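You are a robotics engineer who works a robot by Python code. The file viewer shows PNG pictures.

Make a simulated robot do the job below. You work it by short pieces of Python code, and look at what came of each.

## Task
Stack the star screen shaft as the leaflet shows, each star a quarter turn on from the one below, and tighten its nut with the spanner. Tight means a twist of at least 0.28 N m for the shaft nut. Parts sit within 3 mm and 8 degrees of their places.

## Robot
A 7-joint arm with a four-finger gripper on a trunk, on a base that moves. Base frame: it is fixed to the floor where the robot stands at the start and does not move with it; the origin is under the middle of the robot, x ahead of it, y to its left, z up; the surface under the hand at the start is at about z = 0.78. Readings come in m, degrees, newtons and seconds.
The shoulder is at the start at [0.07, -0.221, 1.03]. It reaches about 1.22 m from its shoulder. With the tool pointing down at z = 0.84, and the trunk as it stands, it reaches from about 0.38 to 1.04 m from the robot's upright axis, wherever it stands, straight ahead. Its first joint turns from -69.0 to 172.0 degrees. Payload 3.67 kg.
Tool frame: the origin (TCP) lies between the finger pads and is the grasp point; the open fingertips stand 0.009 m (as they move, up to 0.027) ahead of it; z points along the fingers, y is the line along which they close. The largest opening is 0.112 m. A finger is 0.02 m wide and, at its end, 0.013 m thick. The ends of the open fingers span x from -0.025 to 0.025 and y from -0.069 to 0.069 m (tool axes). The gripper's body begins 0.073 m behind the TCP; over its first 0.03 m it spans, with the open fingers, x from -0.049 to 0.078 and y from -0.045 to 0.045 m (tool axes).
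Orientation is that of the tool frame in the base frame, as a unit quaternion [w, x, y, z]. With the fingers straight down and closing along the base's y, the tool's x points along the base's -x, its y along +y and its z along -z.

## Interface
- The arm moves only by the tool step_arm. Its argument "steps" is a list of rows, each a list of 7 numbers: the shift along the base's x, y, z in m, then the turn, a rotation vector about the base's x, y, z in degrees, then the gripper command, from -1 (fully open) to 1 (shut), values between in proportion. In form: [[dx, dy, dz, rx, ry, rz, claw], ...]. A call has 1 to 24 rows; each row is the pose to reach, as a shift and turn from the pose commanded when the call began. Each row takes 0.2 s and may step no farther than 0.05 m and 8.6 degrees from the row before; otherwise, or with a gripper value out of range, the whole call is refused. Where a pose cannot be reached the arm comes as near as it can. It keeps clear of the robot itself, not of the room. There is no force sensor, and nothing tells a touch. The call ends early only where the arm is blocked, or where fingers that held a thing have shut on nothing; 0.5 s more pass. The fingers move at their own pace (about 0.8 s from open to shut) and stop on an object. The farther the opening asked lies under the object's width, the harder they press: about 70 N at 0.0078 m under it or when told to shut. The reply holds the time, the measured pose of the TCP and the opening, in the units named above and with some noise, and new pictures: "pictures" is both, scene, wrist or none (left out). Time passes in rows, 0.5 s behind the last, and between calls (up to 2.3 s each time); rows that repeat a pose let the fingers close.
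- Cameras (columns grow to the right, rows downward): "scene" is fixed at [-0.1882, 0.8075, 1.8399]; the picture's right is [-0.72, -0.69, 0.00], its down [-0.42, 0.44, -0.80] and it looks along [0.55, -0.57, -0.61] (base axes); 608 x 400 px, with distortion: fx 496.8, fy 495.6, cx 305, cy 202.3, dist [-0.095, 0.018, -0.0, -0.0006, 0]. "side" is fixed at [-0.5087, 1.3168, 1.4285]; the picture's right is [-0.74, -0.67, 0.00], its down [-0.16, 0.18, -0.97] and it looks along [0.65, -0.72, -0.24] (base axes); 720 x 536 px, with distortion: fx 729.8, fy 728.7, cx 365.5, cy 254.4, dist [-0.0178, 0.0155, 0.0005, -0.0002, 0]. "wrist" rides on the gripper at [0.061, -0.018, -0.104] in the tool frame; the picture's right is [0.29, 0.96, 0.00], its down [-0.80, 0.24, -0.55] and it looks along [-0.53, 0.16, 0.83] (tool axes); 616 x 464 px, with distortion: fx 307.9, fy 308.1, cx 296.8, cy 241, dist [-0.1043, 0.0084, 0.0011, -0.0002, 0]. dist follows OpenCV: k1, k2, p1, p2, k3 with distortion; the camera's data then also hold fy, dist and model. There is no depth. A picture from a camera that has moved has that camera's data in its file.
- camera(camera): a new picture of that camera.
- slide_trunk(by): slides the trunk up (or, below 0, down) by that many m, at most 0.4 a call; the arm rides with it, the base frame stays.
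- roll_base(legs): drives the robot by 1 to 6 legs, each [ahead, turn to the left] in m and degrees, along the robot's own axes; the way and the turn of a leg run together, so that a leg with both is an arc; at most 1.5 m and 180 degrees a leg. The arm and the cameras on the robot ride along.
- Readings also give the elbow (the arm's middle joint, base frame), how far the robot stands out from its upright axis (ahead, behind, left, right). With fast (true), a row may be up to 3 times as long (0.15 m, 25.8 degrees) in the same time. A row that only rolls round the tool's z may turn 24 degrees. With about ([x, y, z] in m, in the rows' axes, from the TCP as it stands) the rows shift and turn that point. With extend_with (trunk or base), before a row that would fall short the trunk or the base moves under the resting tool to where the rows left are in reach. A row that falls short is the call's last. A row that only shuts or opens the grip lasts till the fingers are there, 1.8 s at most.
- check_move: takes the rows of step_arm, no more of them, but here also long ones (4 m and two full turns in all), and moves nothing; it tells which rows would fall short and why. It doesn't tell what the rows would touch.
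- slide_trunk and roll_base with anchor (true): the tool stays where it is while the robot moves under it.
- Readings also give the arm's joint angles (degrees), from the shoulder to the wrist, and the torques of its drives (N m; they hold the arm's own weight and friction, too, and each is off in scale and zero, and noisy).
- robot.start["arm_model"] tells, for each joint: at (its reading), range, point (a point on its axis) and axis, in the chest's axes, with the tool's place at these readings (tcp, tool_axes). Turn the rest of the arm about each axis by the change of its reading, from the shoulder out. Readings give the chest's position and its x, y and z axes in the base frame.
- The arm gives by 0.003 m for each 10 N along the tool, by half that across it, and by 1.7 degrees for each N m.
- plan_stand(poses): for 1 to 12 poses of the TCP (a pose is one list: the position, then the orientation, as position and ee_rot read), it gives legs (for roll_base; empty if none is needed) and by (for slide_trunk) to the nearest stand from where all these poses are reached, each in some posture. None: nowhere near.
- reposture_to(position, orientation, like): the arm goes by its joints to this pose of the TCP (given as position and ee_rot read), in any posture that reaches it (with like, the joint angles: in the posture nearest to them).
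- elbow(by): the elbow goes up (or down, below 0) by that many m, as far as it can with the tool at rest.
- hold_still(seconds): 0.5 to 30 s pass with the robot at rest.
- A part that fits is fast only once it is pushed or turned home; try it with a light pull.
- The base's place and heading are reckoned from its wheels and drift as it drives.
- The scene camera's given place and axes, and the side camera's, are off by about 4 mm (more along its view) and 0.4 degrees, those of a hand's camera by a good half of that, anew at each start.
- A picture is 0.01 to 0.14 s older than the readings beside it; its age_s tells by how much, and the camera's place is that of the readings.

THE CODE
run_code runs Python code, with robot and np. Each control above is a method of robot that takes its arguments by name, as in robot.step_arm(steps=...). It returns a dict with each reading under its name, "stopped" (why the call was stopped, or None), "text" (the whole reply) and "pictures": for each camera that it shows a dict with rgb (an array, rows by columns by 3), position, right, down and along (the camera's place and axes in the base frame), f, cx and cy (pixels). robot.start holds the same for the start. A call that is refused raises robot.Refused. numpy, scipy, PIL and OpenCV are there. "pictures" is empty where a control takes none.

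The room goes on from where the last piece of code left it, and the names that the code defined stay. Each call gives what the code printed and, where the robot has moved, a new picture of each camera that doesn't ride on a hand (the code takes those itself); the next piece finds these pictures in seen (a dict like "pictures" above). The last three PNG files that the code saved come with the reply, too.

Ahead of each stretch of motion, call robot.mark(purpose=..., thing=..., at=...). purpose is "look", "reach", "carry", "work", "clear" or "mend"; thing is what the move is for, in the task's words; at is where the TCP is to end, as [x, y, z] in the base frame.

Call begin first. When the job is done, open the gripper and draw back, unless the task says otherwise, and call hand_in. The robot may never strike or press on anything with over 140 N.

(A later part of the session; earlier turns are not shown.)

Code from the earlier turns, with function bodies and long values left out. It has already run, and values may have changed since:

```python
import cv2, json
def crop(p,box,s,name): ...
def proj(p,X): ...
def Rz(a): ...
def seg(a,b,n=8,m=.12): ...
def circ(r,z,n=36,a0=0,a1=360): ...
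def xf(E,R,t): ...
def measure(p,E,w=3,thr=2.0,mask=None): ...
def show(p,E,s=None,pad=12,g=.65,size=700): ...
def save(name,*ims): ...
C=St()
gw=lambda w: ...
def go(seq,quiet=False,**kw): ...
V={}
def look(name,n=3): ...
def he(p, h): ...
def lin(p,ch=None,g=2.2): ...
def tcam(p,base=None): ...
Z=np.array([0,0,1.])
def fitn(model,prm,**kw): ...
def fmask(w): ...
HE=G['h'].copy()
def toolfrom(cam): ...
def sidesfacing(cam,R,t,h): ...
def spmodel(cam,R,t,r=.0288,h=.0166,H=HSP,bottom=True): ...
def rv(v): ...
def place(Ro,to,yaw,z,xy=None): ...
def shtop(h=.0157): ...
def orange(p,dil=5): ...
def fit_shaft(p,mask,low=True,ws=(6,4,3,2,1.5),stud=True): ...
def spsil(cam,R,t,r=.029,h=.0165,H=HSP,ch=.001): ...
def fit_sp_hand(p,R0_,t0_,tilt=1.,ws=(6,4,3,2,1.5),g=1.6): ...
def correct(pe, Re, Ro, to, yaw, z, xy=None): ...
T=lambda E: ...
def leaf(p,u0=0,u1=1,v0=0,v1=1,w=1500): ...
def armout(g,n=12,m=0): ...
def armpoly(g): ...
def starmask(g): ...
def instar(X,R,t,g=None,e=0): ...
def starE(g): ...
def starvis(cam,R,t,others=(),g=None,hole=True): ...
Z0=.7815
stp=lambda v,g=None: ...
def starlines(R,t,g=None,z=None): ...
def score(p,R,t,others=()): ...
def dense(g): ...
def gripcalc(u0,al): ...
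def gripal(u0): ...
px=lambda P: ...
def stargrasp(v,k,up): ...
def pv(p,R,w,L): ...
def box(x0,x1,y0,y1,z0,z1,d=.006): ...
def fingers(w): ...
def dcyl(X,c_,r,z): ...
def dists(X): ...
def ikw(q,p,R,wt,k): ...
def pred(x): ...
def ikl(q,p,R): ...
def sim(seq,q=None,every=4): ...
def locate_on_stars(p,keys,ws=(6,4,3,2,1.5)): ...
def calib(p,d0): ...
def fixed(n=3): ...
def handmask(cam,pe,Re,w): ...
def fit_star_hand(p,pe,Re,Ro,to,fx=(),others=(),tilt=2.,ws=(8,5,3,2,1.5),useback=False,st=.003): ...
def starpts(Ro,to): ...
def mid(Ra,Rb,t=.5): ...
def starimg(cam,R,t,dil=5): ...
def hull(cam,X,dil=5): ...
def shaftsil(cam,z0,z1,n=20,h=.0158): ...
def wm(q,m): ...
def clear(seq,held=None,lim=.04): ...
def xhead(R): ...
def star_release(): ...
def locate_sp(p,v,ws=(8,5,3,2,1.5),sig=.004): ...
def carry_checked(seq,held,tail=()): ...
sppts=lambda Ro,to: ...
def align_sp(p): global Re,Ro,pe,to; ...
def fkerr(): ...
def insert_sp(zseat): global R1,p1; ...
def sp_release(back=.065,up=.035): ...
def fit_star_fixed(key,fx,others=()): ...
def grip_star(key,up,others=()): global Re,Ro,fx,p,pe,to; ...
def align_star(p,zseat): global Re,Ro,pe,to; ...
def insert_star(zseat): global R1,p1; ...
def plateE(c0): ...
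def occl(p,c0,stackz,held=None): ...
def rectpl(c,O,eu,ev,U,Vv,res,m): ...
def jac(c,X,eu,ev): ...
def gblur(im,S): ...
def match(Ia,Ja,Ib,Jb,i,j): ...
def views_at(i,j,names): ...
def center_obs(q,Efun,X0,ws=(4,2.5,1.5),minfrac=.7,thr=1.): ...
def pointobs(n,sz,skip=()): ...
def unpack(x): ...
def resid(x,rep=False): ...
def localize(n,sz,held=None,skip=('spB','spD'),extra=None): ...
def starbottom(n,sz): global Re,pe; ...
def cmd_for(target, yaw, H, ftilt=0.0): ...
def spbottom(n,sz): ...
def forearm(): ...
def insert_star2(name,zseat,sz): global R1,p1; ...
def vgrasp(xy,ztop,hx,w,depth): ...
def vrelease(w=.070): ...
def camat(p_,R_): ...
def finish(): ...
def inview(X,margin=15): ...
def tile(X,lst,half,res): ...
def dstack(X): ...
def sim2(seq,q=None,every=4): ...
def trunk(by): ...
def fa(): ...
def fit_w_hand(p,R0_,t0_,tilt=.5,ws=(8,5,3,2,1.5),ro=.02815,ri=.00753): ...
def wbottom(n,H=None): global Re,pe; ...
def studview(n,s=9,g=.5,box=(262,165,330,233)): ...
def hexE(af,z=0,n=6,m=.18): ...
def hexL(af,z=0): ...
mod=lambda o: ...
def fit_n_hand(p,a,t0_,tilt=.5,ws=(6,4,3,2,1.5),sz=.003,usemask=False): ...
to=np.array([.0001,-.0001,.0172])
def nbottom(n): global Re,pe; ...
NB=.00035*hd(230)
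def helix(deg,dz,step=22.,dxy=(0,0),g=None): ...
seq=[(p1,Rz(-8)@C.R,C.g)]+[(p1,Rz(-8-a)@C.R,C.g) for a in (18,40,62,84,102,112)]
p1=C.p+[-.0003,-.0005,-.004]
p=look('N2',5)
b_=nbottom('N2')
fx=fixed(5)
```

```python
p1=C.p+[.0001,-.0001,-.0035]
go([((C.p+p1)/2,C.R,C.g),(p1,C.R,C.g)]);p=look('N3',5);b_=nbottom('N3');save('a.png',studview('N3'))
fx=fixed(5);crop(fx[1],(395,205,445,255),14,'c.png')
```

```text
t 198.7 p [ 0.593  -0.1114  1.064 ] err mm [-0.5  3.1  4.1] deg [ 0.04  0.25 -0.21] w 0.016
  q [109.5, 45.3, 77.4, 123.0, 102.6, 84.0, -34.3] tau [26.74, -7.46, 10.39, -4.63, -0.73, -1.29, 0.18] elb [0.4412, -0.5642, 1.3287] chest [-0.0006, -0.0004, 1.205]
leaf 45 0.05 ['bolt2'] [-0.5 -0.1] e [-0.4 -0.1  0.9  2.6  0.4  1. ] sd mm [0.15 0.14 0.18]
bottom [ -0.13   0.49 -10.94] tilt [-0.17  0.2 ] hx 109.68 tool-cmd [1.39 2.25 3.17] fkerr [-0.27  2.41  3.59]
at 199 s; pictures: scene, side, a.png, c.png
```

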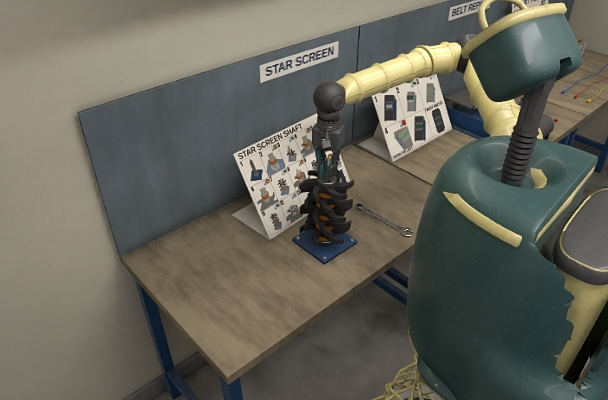

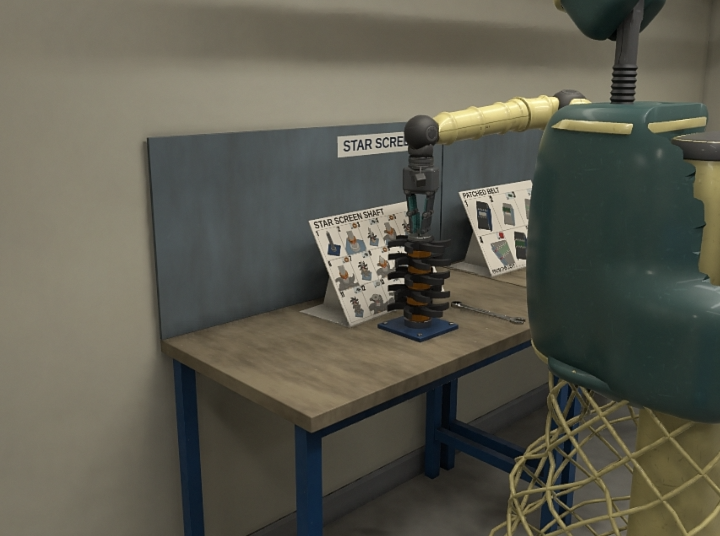

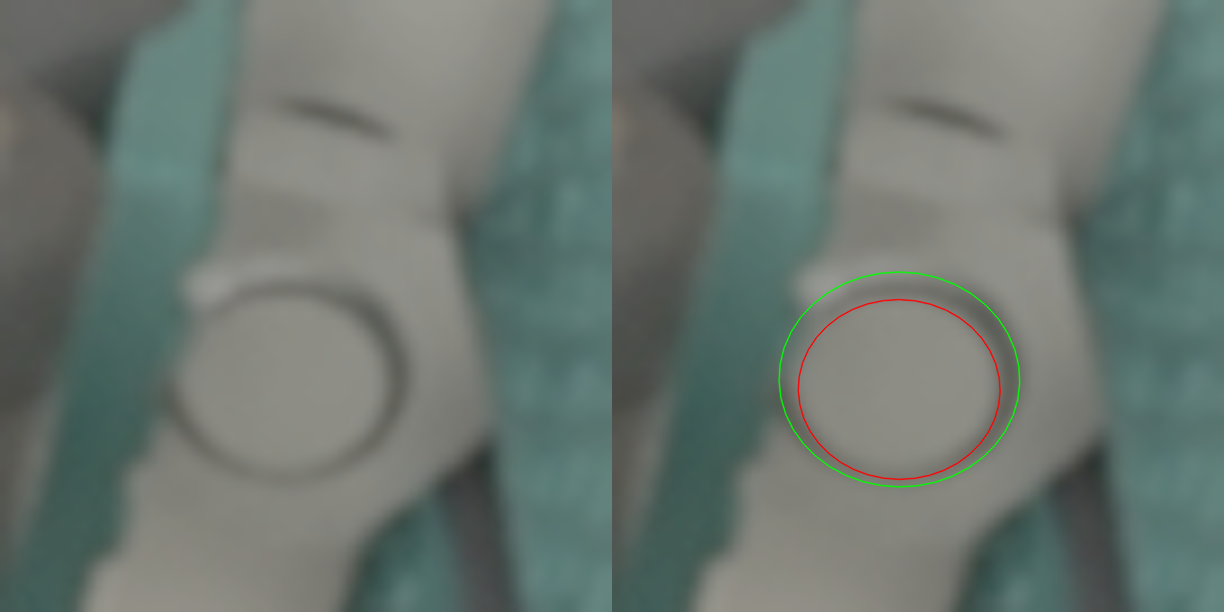

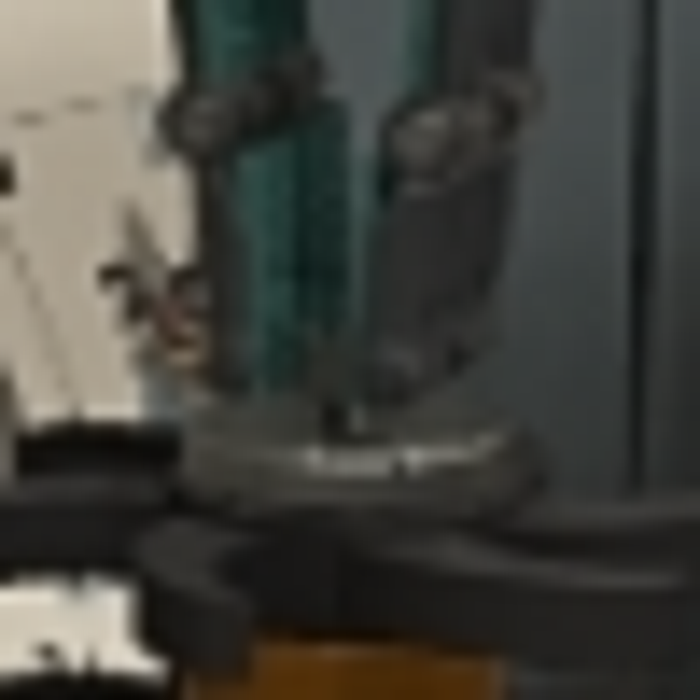

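```python
def roll(deg,g=None,p=None,R=None,vmax=23.):
    p=C.p if p is None else p;R=C.R if R is None else R;g=C.g if g is None else g
    n=int(np.ceil(abs(deg)/vmax+.8));w_=np.ones(n);w_[[0,-1]]=.6;a=np.cumsum(w_)/w_.sum()*deg
    return [(p.copy(),Rz(x)@R,g) for x in a]
go(roll(-190));p=look('N4',5);b_=nbottom('N4');save('a.png',studview('N4'));TURN=190
```

```text
t 201.2 p [ 0.5926 -0.1106  1.0637] err mm [-0.9  3.9  3.8] deg [ 0.07  0.09 -0.27] w 0.016
  q [121.6, 42.1, 63.1, 123.2, 107.4, 74.2, 153.3] tau [28.6, -8.4, 12.52, -7.38, -0.75, -1.62, 0.06] elb [0.4228, -0.5471, 1.4049] chest [-0.0006, -0.0007, 1.2047]
leaf 28 0.049 ['bolt0'] [ 0.1 -0. ] e [-1.1 -0.1 -0.3  2.2  2.3 -5. ] sd mm [0.2  0.2  0.19]
bottom [  0.05  -0.75 -10.74] tilt [-0.19  0.06] hx -80.06 tool-cmd [1.34 1.22 3.37] fkerr [-0.78  2.75  2.34]
at 201 s; pictures: scene, side, a.png
```

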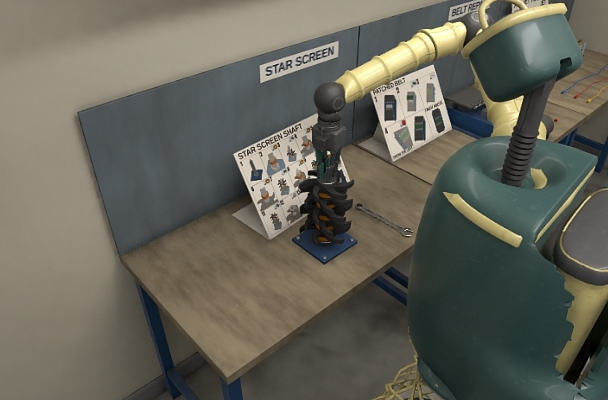

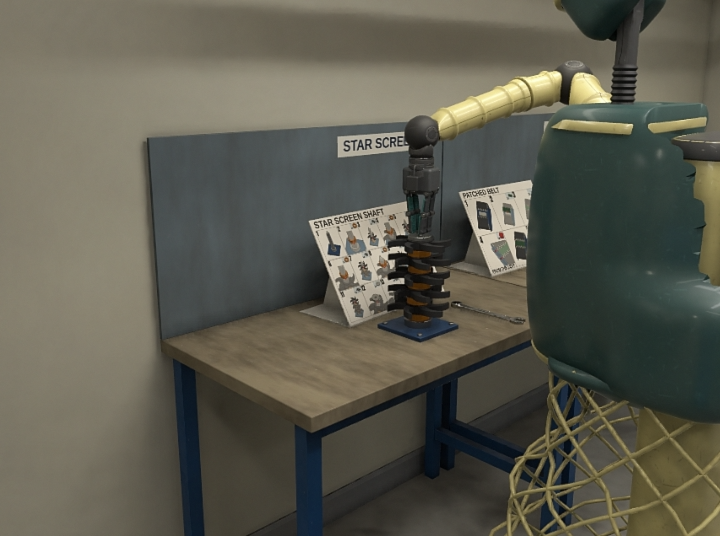

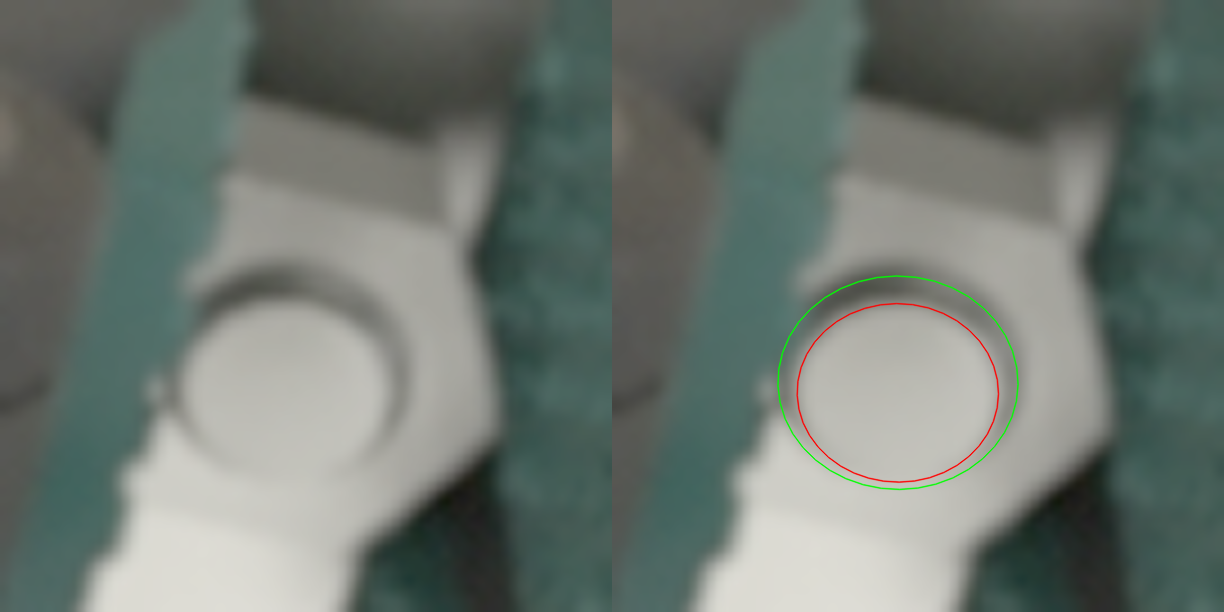

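```python
go([(C.p+.003*Z,C.R,C.g),(C.p+.0055*Z,C.R,C.g)]);p=look('N5',5);b_=nbottom('N5');save('a.png',studview('N5'))
```

```text
t 201.7 p [ 0.5926 -0.1106  1.0637] err mm [-0.9  3.9 -1.7] deg [ 0.07  0.09 -0.27] w 0.016
  q [121.8, 42.2, 63.1, 123.3, 107.4, 74.2, 153.4] tau [34.06, -5.99, 16.11, -9.46, -0.52, -0.5, 0.17] elb [0.4254, -0.5476, 1.4055] chest [0.0014, -0.0006, 1.2039]
leaf 28 0.043 ['bolt0'] [0.3 0. ] e [-0.9 -0.4 -0.4  2.3 -0.4  0.4] sd mm [0.2 0.2 0.2]
bottom [  0.28  -1.02 -10.81] tilt [-0.25  0.04] hx -80.39 tool-cmd [ 1.6   0.95 -2.19] fkerr [ 0.98  2.35 -2.29]
at 202 s; pictures: scene, side, a.png
```

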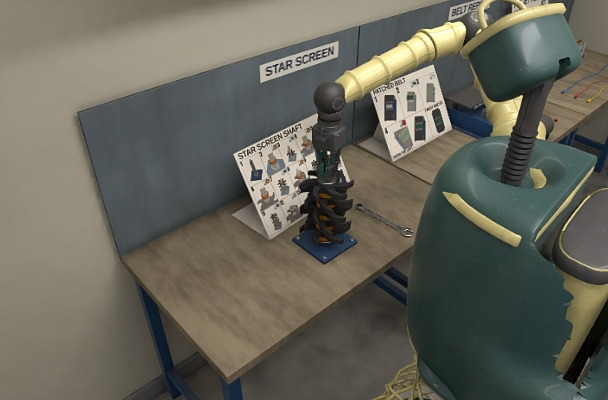

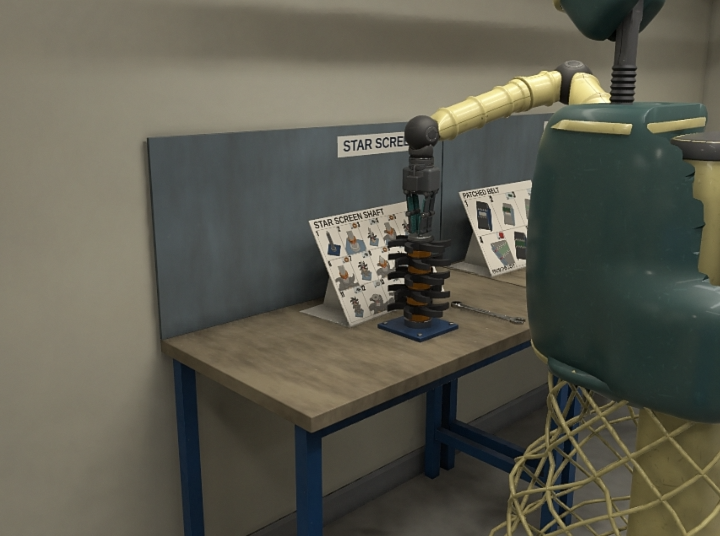

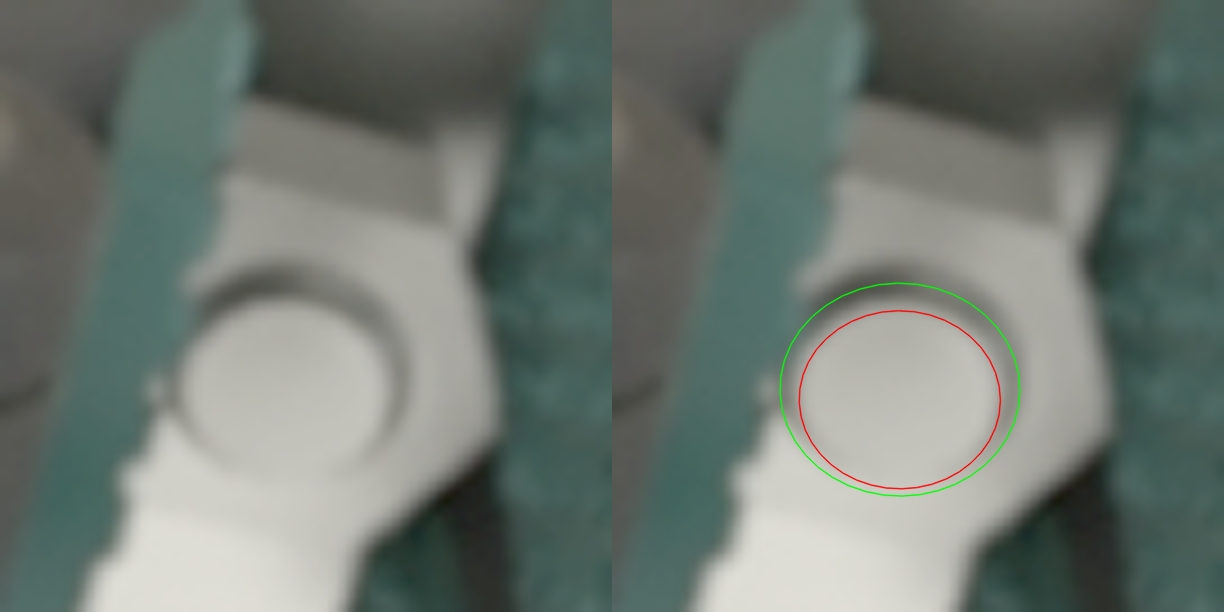

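```python
GO,GC=gw(.029),gw(.013)
def stroke(deg,dz1,dz2,back=None,name=None):
    back=deg if back is None else back
    pa=C.p+dz1*Z
    s=[(pa,C.R,GO)]+roll(back,GO,pa);s+=[(pa,s[-1][1],GC)]
    go(s)
    if name: look(name+'a',5);nbottom(name+'a')
    assert abs(C.last['gripper_width']-.0162)<.0012
    pb=pa+dz2*Z;R1=Rz(-8)@C.R
    go([(pb,R1,GC)]+roll(-(deg-8),GC,pb,R1))
    if name: look(name+'b',5);nbottom(name+'b')
robot.mark(purpose='work',thing='shaft nut',at=[float(a) for a in C.p-.002*Z])
stroke(300,-.0003,-.0015,name='T1');TURN+=300
save('a.png',studview('T1a'));save('b.png',studview('T1b'))
fx=fixed(5);crop(fx[1],(395,205,445,255),14,'c.png')
```

```text
t 206.2 p [ 0.5921 -0.112   1.0654] err mm [-1.4  2.5  0.3] deg [-0.15  0.07 -0.23] w 0.016
  q [104.5, 45.8, 83.5, 123.2, 100.6, 88.0, -143.2] tau [31.69, -5.42, 15.05, -5.65, 0.18, -0.99, 0.19] elb [0.4489, -0.5686, 1.2977] chest [0.0012, -0.0006, 1.2041]
leaf 57 0.077 [] [] e [ 0.2  0.1 -0.3  1.7  0.4 -2.7] sd mm [0.17 0.2  0.22]
bottom [-1.02 -0.51 -8.93] tilt [-0.03 -0.06] hx -140.29 tool-cmd [ 0.32  1.58 -0.02] fkerr [ 0.64  3.07 -0.6 ]
t 209.7 p [ 0.593  -0.1124  1.0645] err mm [-0.5  2.1  0.9] deg [ 0.22  0.26 -0.43] w 0.016
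  q [120.9, 42.4, 64.0, 123.1, 107.3, 74.8, 153.6] tau [31.0, -9.21, 15.72, -8.7, -0.73, -0.99, 0.11] elb [0.4238, -0.5487, 1.4005] chest [-0.0009, -0.0001, 1.2054]
leaf 29 0.052 ['bolt0'] [ 0.4 -0.2] e [ 0.1  1.   0.6  3.7  5.7 -4.4] sd mm [0.2  0.2  0.21]
bottom [ -0.3   -0.83 -10.68] tilt [-0.34 -0.03] hx -80.17 tool-cmd [ 1.05  1.18 -0.27] fkerr [-0.91  3.5   0.12]
at 210 s; pictures: scene, side, a.png, b.png, c.png
```

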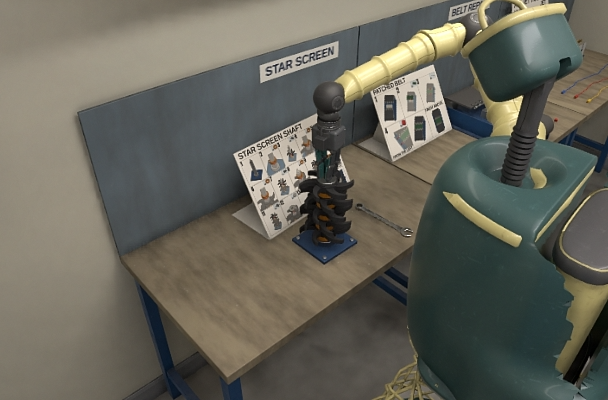

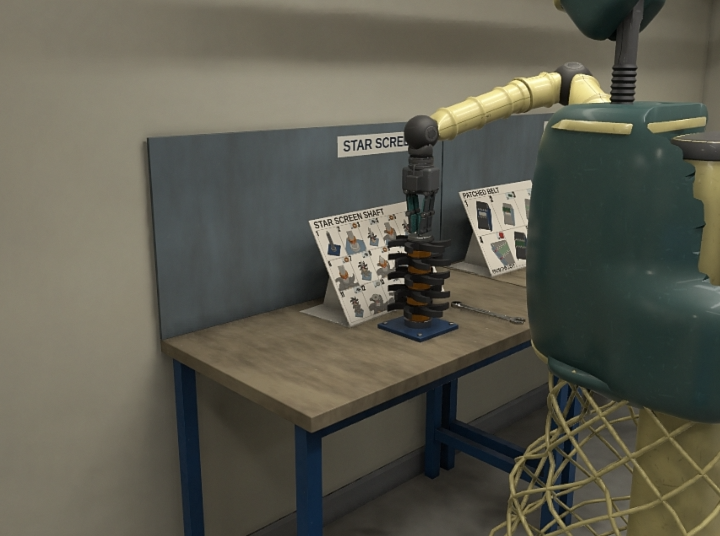

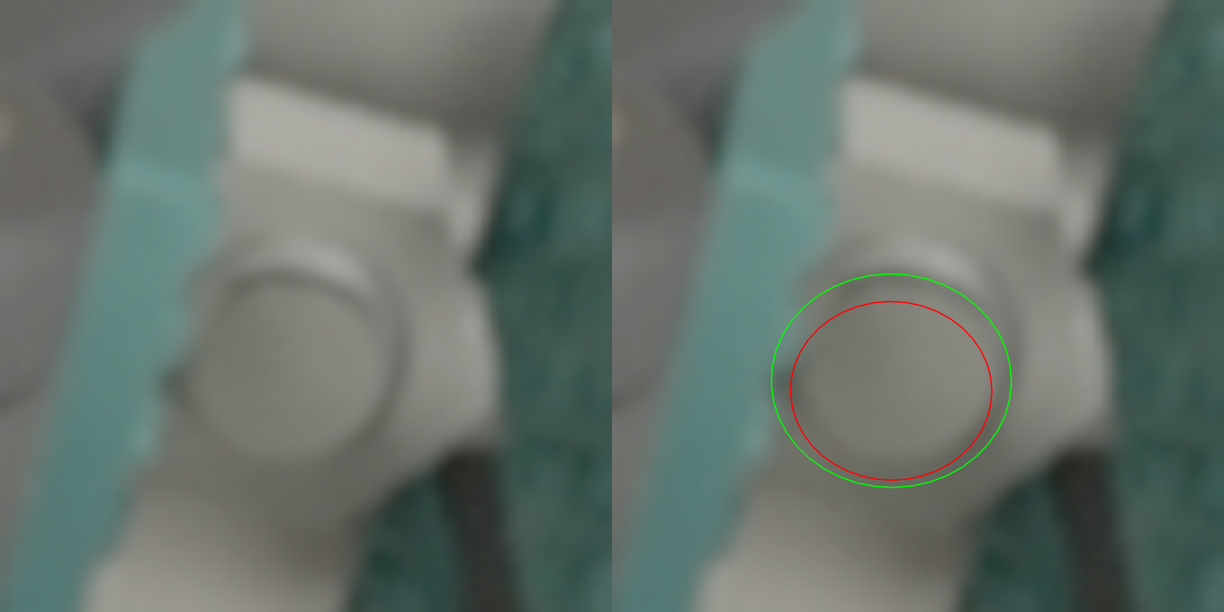

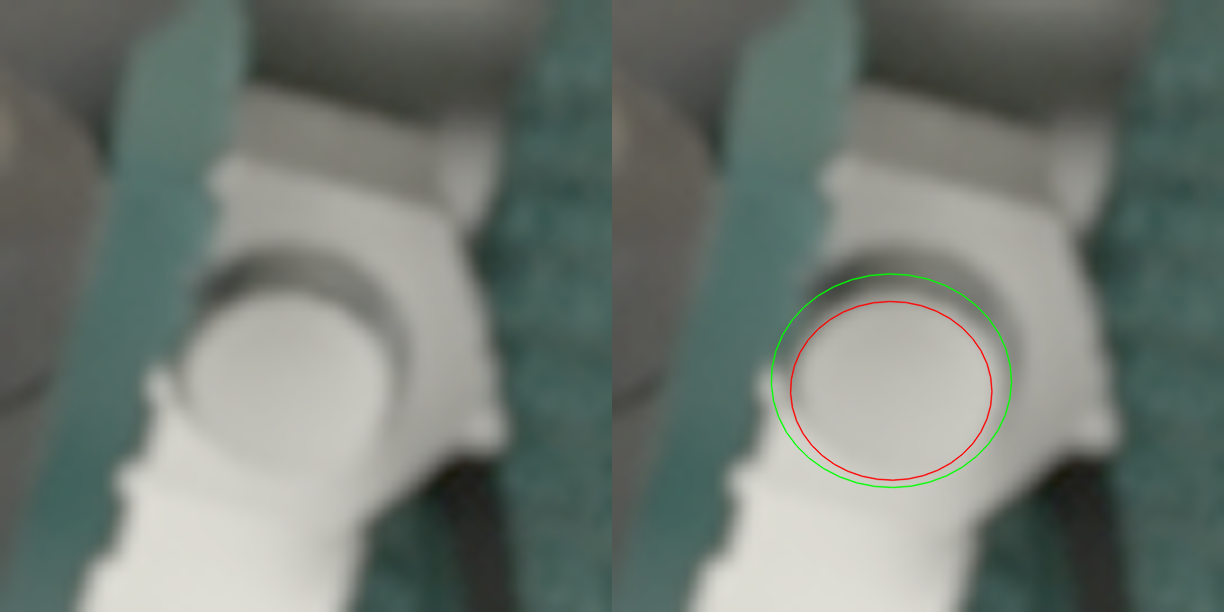

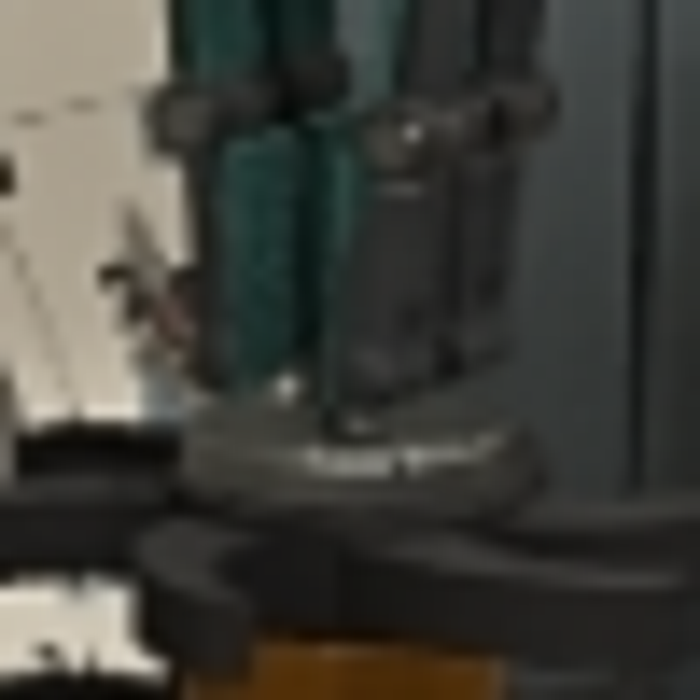

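```python
F3=np.diag([1.,-1,-1])
def nutfit(n,zn0,zs0,zw0,out=None):
    p=V[n];q=tcam(lin(p,None,1.4));q['mask']=None;qm=dict(q);qm['mask']=fmask(p['w'])
    a=.0095;h_=.0045
    def mod(o):
        T_=lambda z:np.r_[o['e'],z]
        top=np.vstack([seg([a,-.003,0],[a,h_,0],8,0),xf(seg([a,-h_,0],[a,h_,0],8,0),Rz(120),0)])
        return [(q,xf(top,np.eye(3),T_(o['zn']))),(q,xf(seg([a,-.003,0],[a,h_,0],10,0),np.eye(3),T_(o['zb']))),(q,xf(circ(o['rs'],0,24,-60,150),np.eye(3),T_(o['zs']))),(qm,xf(circ(.02825,0,90),np.eye(3),np.r_[o['w'],o['zw']]))]
    o=fitn(mod,dict(e=([0,0],[1e-5,.0003]),zn=(zn0,.002),zb=(zn0+.01,.002),zs=(zs0,.002),rs=(.005,.0002),w=([0,0],.0005),zw=(zw0,.003)),ws=(3,2,1.5),thr=.7,quiet=True)
    print(n,{k:np.round(v*1e3,2).tolist() for k,v in o.items()},'w world',(p['cR']@np.r_[o['w'],0]*1e3)[:2].round(2),'gap %.2f'%((o['zw']-o['zb'])*1e3),'stud-nutbottom %.2f'%((o['zb']-o['zs'])*1e3),'stud-washer %.2f'%((o['zw']-o['zs'])*1e3))
    return show(q,np.vstack([E[measure(c_,E,1.5,.7)[2]] for c_,E in mod(o)]),size=640)
ims=[nutfit('N3',.017,.0165,.034),nutfit('N4',.017,.016,.0335),nutfit('T1a',.019,.018,.035),nutfit('T1b',.019,.0165,.034)]
save('a.png',*ims[:2]);save('b.png',*ims[2:])
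```

```text
pts ['16/16:0.21', '10/10:0.15', '24/24:0.11', '19/90:0.07']
N3 {'e': [-0.0, -0.21], 'zn': 17.59, 'zb': 26.5, 'zs': 16.37, 'rs': 4.69, 'w': [1.49, 0.02], 'zw': 33.55} w world [-0.49  1.41] gap 7.04 stud-nutbottom 10.14 stud-washer 17.18
  pts ['16/16:0.06', '10/10:0.04', '24/24:0.08', '16/90:0.08']
N4 {'e': [-0.0, -0.25], 'zn': 17.35, 'zb': 27.1, 'zs': 15.43, 'rs': 4.8, 'w': [0.1, -0.75], 'zw': 31.38} w world [0.75 0.03] gap 4.28 stud-nutbottom 11.67 stud-washer 15.95
  pts ['16/16:0.10', '10/10:0.05', '24/24:0.17', '18/90:0.08']
T1a {'e': [0.0, -0.32], 'zn': 19.82, 'zb': 29.72, 'zs': 18.76, 'rs': 5.18, 'w': [0.21, -0.01], 'zw': 34.03} w world [-0.16 -0.14] gap 4.31 stud-nutbottom 10.96 stud-washer 15.27
  pts ['16/16:0.08', '10/10:0.04', '24/24:0.09', '16/90:0.06']
T1b {'e': [0.0, -0.3], 'zn': 19.4, 'zb': 29.18, 'zs': 15.69, 'rs': 4.99, 'w': [0.05, -0.81], 'zw': 32.07} w world [0.81 0.09] gap 2.89 stud-nutbottom 13.48 stud-washer 16.37
at 210 s; pictures: a.png, b.png
```

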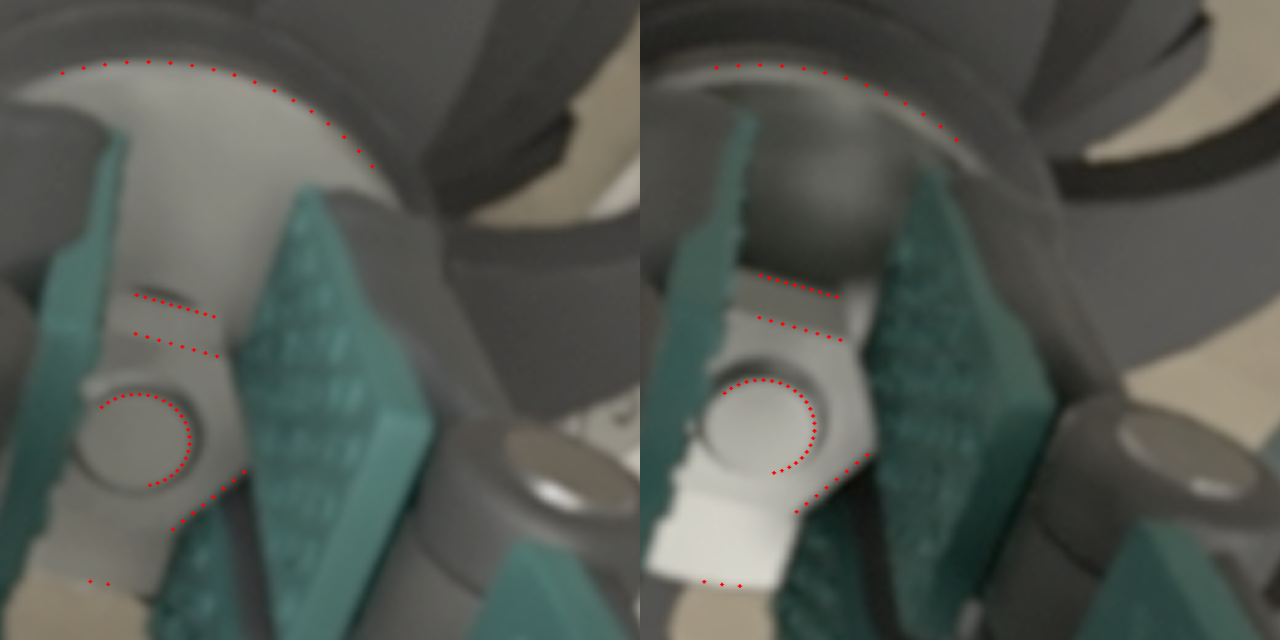

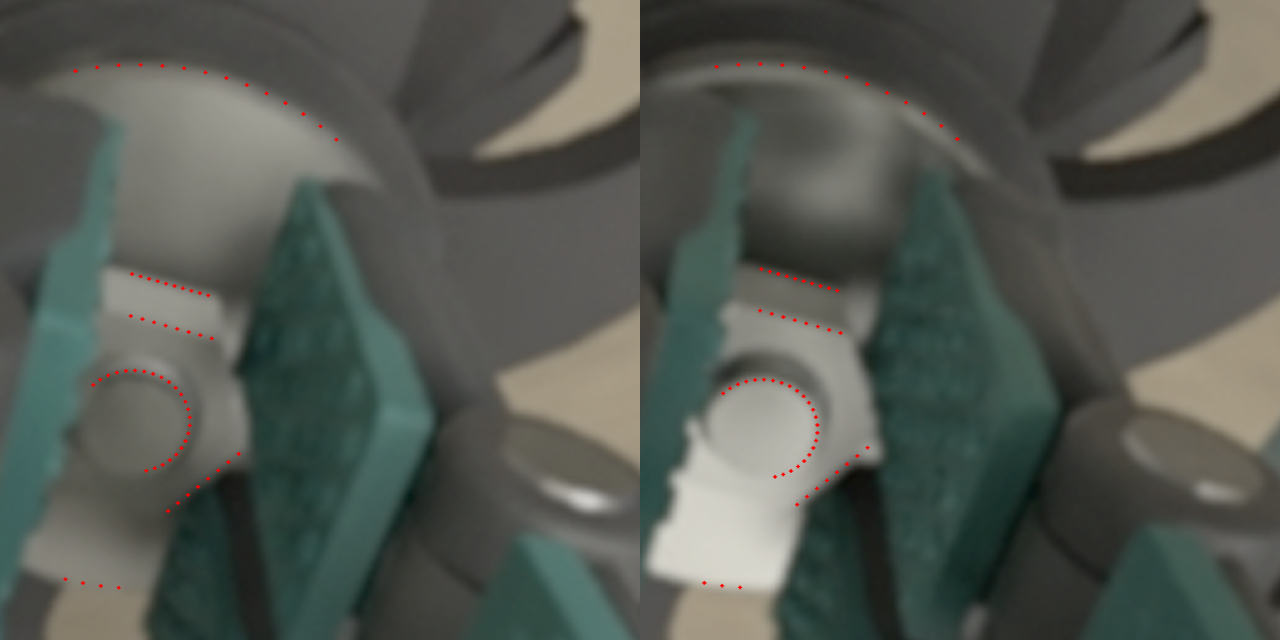

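```python
FXS={'T1b':fx}
robot.mark(purpose='work',thing='shaft nut',at=[float(a) for a in C.p-.0016*Z])
stroke(300,0,-.0016,name='T2');TURN+=300
ims=[nutfit('T2a',.0195,.016,.033),nutfit('T2b',.0195,.014,.031)]
save('a.png',*ims);save('b.png',studview('T2a')[:,:612],studview('T2b')[:,:612])
FXS['T2b']=fx=fixed(9);crop(fx[1],(395,205,445,255),14,'c.png')
```

```text
t 213.8 p [ 0.5947 -0.1117  1.0634] err mm [ 1.2  2.8 -0.2] deg [-0.04  0.11  0.13] w 0.0163
  q [104.2, 45.8, 83.6, 123.2, 100.4, 88.0, -143.5] tau [33.24, -5.56, 16.53, -4.12, -0.38, -1.19, -0.01] elb [0.449, -0.573, 1.2957] chest [-0.0007, 0.0, 1.2054]
leaf 59 0.084 [] [] e [ 1.   0.2 -0.2  1.1  0.6 -1.2] sd mm [0.17 0.2  0.21]
bottom [ -0.92  -0.65 -11.18] tilt [-0.15 -0.03] hx -140.00 tool-cmd [ 0.47  1.41 -0.76] fkerr [-1.1   3.81  0.25]
t 217.2 p [ 0.5921 -0.1129  1.0615] err mm [-1.4  1.6 -0.5] deg [-0.25  0.06 -0.18] w 0.016
  q [121.1, 42.3, 63.7, 123.2, 107.1, 74.9, 153.4] tau [34.06, -8.04, 15.41, -7.49, -0.63, -0.83, 0.19] elb [0.4261, -0.5467, 1.4035] chest [0.0001, 0.0006, 1.2054]
leaf 25 0.094 ['bolt0'] [-0.2 -0.5] e [ -0.4   2.4  -0.1   0.7   6.  -11.8] sd mm [0.23 0.23 0.21]
bottom [ -1.23   0.84 -12.88] tilt [-0.22 -0.26] hx -79.55 tool-cmd [ 0.07  2.96 -0.87] fkerr [-0.15  2.9   0.99]
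  pts ['16/16:0.16', '10/10:0.17', '24/24:0.16', '17/90:0.12']
T2a {'e': [0.0, -0.35], 'zn': 18.94, 'zb': 29.02, 'zs': 16.16, 'rs': 5.34, 'w': [0.23, 0.13], 'zw': 31.9} w world [-0.26 -0.04] gap 2.88 stud-nutbottom 12.86 stud-washer 15.74
  pts ['16/16:0.17', '10/10:0.13', '24/24:0.11', '15/90:0.09']
T2b {'e': [0.0, -0.31], 'zn': 18.33, 'zb': 28.17, 'zs': 13.22, 'rs': 4.95, 'w': [0.1, -0.83], 'zw': 29.55} w world [0.83 0.05] gap 1.38 stud-nutbottom 14.95 stud-washer 16.34
at 217 s; pictures: scene, side, a.png, b.png, c.png
```

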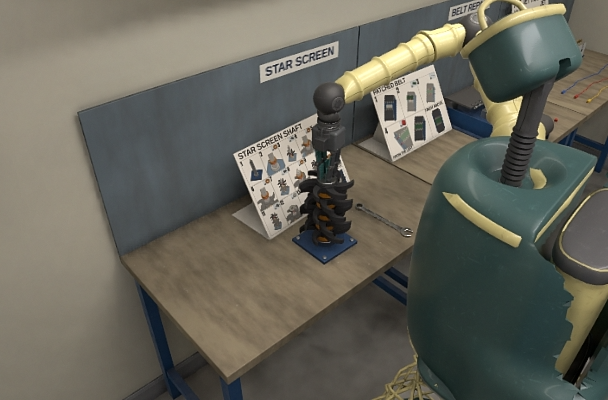

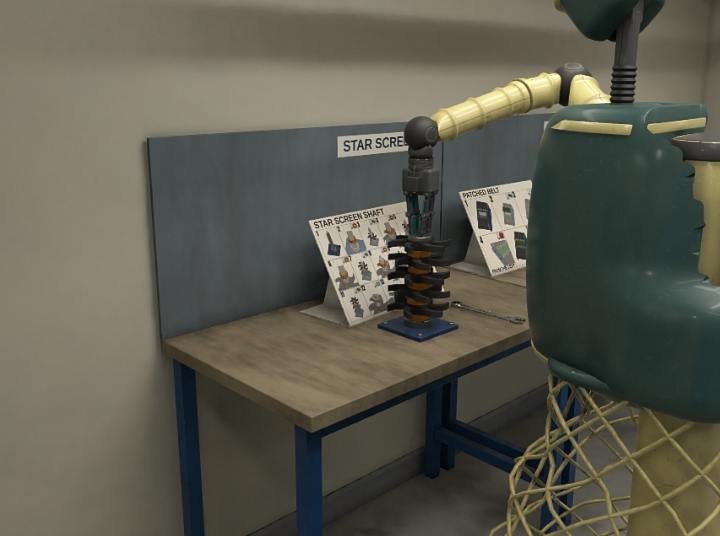

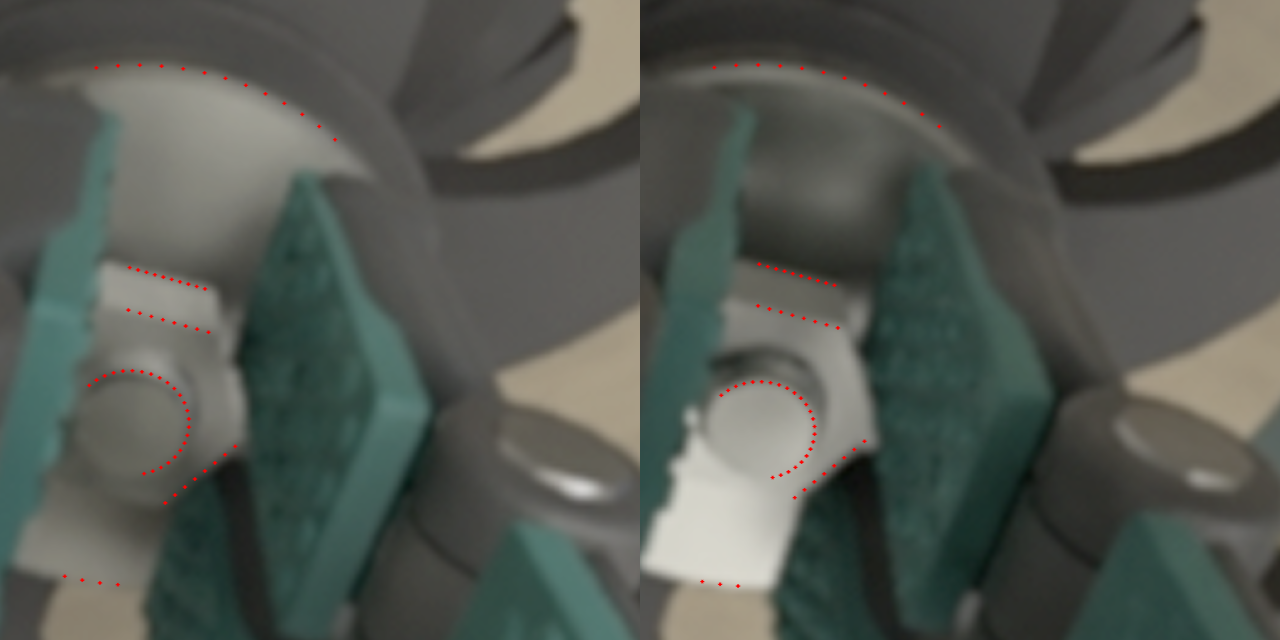

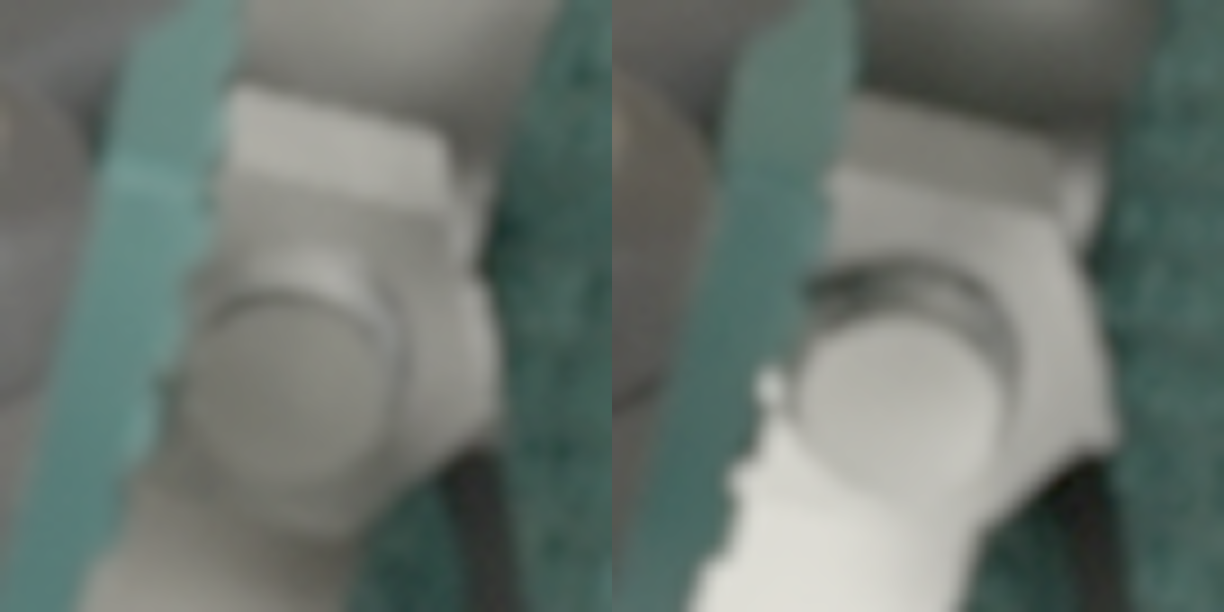

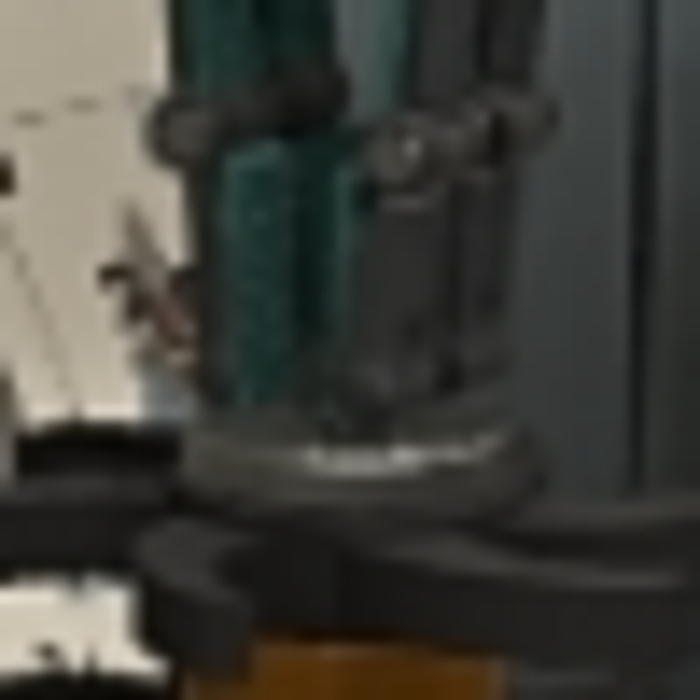

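```python
def prof(n,z,ys=(-.002,0,.002,.004,.006),x0=-.04,x1=.04,g=1.0):
    q=tcam(V[n]);xs=np.arange(x0,x1,.00005);im=(V[n]['f32']/255)**g
    out=0
    for y in ys:
        # along a family of chords of the washer's rim
        X=np.c_[np.sign(xs)*np.sqrt(np.maximum(xs**2-y*y,0)),np.full(len(xs),y),np.full(len(xs),z)];uv=proj(q,X).astype(np.float32)
        out=out+cv2.remap(im.astype(np.float32),uv[None,:,0],uv[None,:,1],cv2.INTER_CUBIC)[0]/len(ys)
    return xs,out
def plot(curves,W=1400,H=220):
    rows_=[]
    for nm,xs,v in curves:
        im=np.full((H,W,3),255,np.uint8)
        for t in np.arange(np.ceil(xs[0]*1e3),xs[-1]*1e3,1):
            u=int((t/1e3-xs[0])/(xs[-1]-xs[0])*W);cv2.line(im,(u,0),(u,H),(200,200,200) if t%5 else (120,120,120));
            if t%5==0: cv2.putText(im,'%d'%t,(u+2,H-4),0,.4,(0,0,0))
        v=np.atleast_2d(v.T).T
        for k in range(v.shape[1]): cv2.polylines(im,[np.c_[np.linspace(0,W,len(xs)),H-(v[:,k]-v.min())/np.ptp(v)*(H-20)-10].astype(np.int32)],False,[(255,0,0),(0,160,0),(0,0,255)][k%3],1,cv2.LINE_AA)
        cv2.putText(im,nm,(5,15),0,.5,(0,0,0));rows_.append(im)
    return np.vstack(rows_)
ZB={'N3':.0273,'N4':.0273,'T1a':.0297,'T1b':.0293,'T2a':.0290,'T2b':.02825};ADV={'N3':0,'N4':190,'T1a':190,'T1b':490,'T2a':490,'T2b':790}
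cf=[];cn=[]
for n in ZB:
    z=ZB[n]+.007-ADV[n]/360*.00175+.001
    cf.append((n,)+prof(n,z,(.003,.004,.005,.006,.007),-.034,-.024));cn.append((n,)+prof(n,z,(-.005,-.003,-.001,.001),.024,.034))
for n,z in (('Wrel',.0209),):
    cf.append((n,)+prof(n,z,(.003,.004,.005,.006,.007),-.034,-.024));cn.append((n,)+prof(n,z,(-.005,-.003,-.001,.001),.024,.034))
save('a.png',plot(cf,650,160),plot(cn,650,160))
```

```text
at 217 s; pictures: a.png
```

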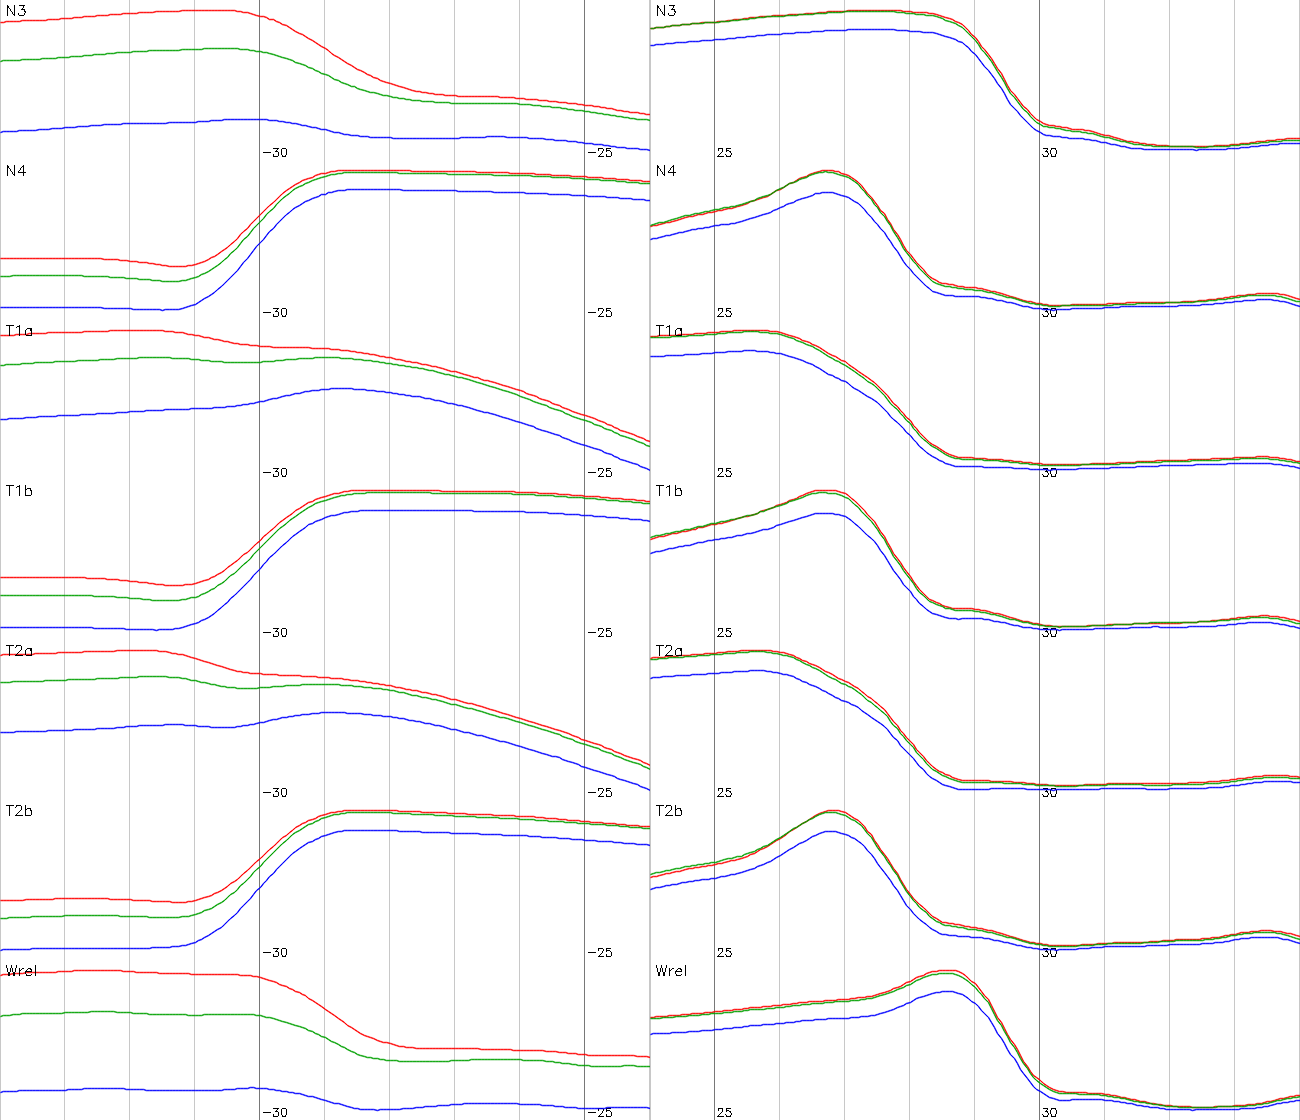

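```python
RG_=np.array([.627,-.334,Z0+.008]);JW=np.array([.425,-.325,Z0+.006])
ir=sorted(inview(RG_,20),key=lambda t:t[2]);ij=sorted(inview(JW,20),key=lambda t:t[2]);print([(n,d_) for n,u,d_ in ir]);print([(n,d_) for n,u,d_ in ij])
save('a.png',tile(RG_,[(n,he(V[n],HE)) for n,u,d_ in ir[:16]],.035,.00022))
save('b.png',tile(JW,[(n,he(V[n],HE)) for n,u,d_ in ij[:16]],.035,.00022))
```

```text
[('s1', 0.332), ('Ddn', 0.352), ('Edn', 0.383), ('Adn', 0.442), ('a1b', 0.464), ('Wdn', 0.464), ('in', 0.465), ('Wrel', 0.465), ('Eal', 0.474), ('Aal', 0.474), ('a1', 0.478), ('Win', 0.482), ('Wal2', 0.488), ('Wal', 0.49), ('Wup', 0.519), ('w1', 0.602), ('start', 0.677)]
[('s1', 0.351), ('R1dn', 0.358), ('Ddn', 0.363), ('Cdn', 0.394), ('Edn', 0.399), ('R1in', 0.406), ('L0in2', 0.407), ('L0blk', 0.409), ('L0in', 0.41), ('L0al2', 0.414), ('R1al', 0.415), ('L0al', 0.416), ('Cal', 0.455), ('Wdn', 0.478), ('Wrel', 0.478), ('N2', 0.485), ('N3', 0.485), ('N1', 0.488), ('Win', 0.496), ('Wal2', 0.501), ('Wal', 0.503), ('g1', 0.613), ('w3', 0.627), ('w2', 0.677)]
at 217 s; pictures: a.png, b.png
```

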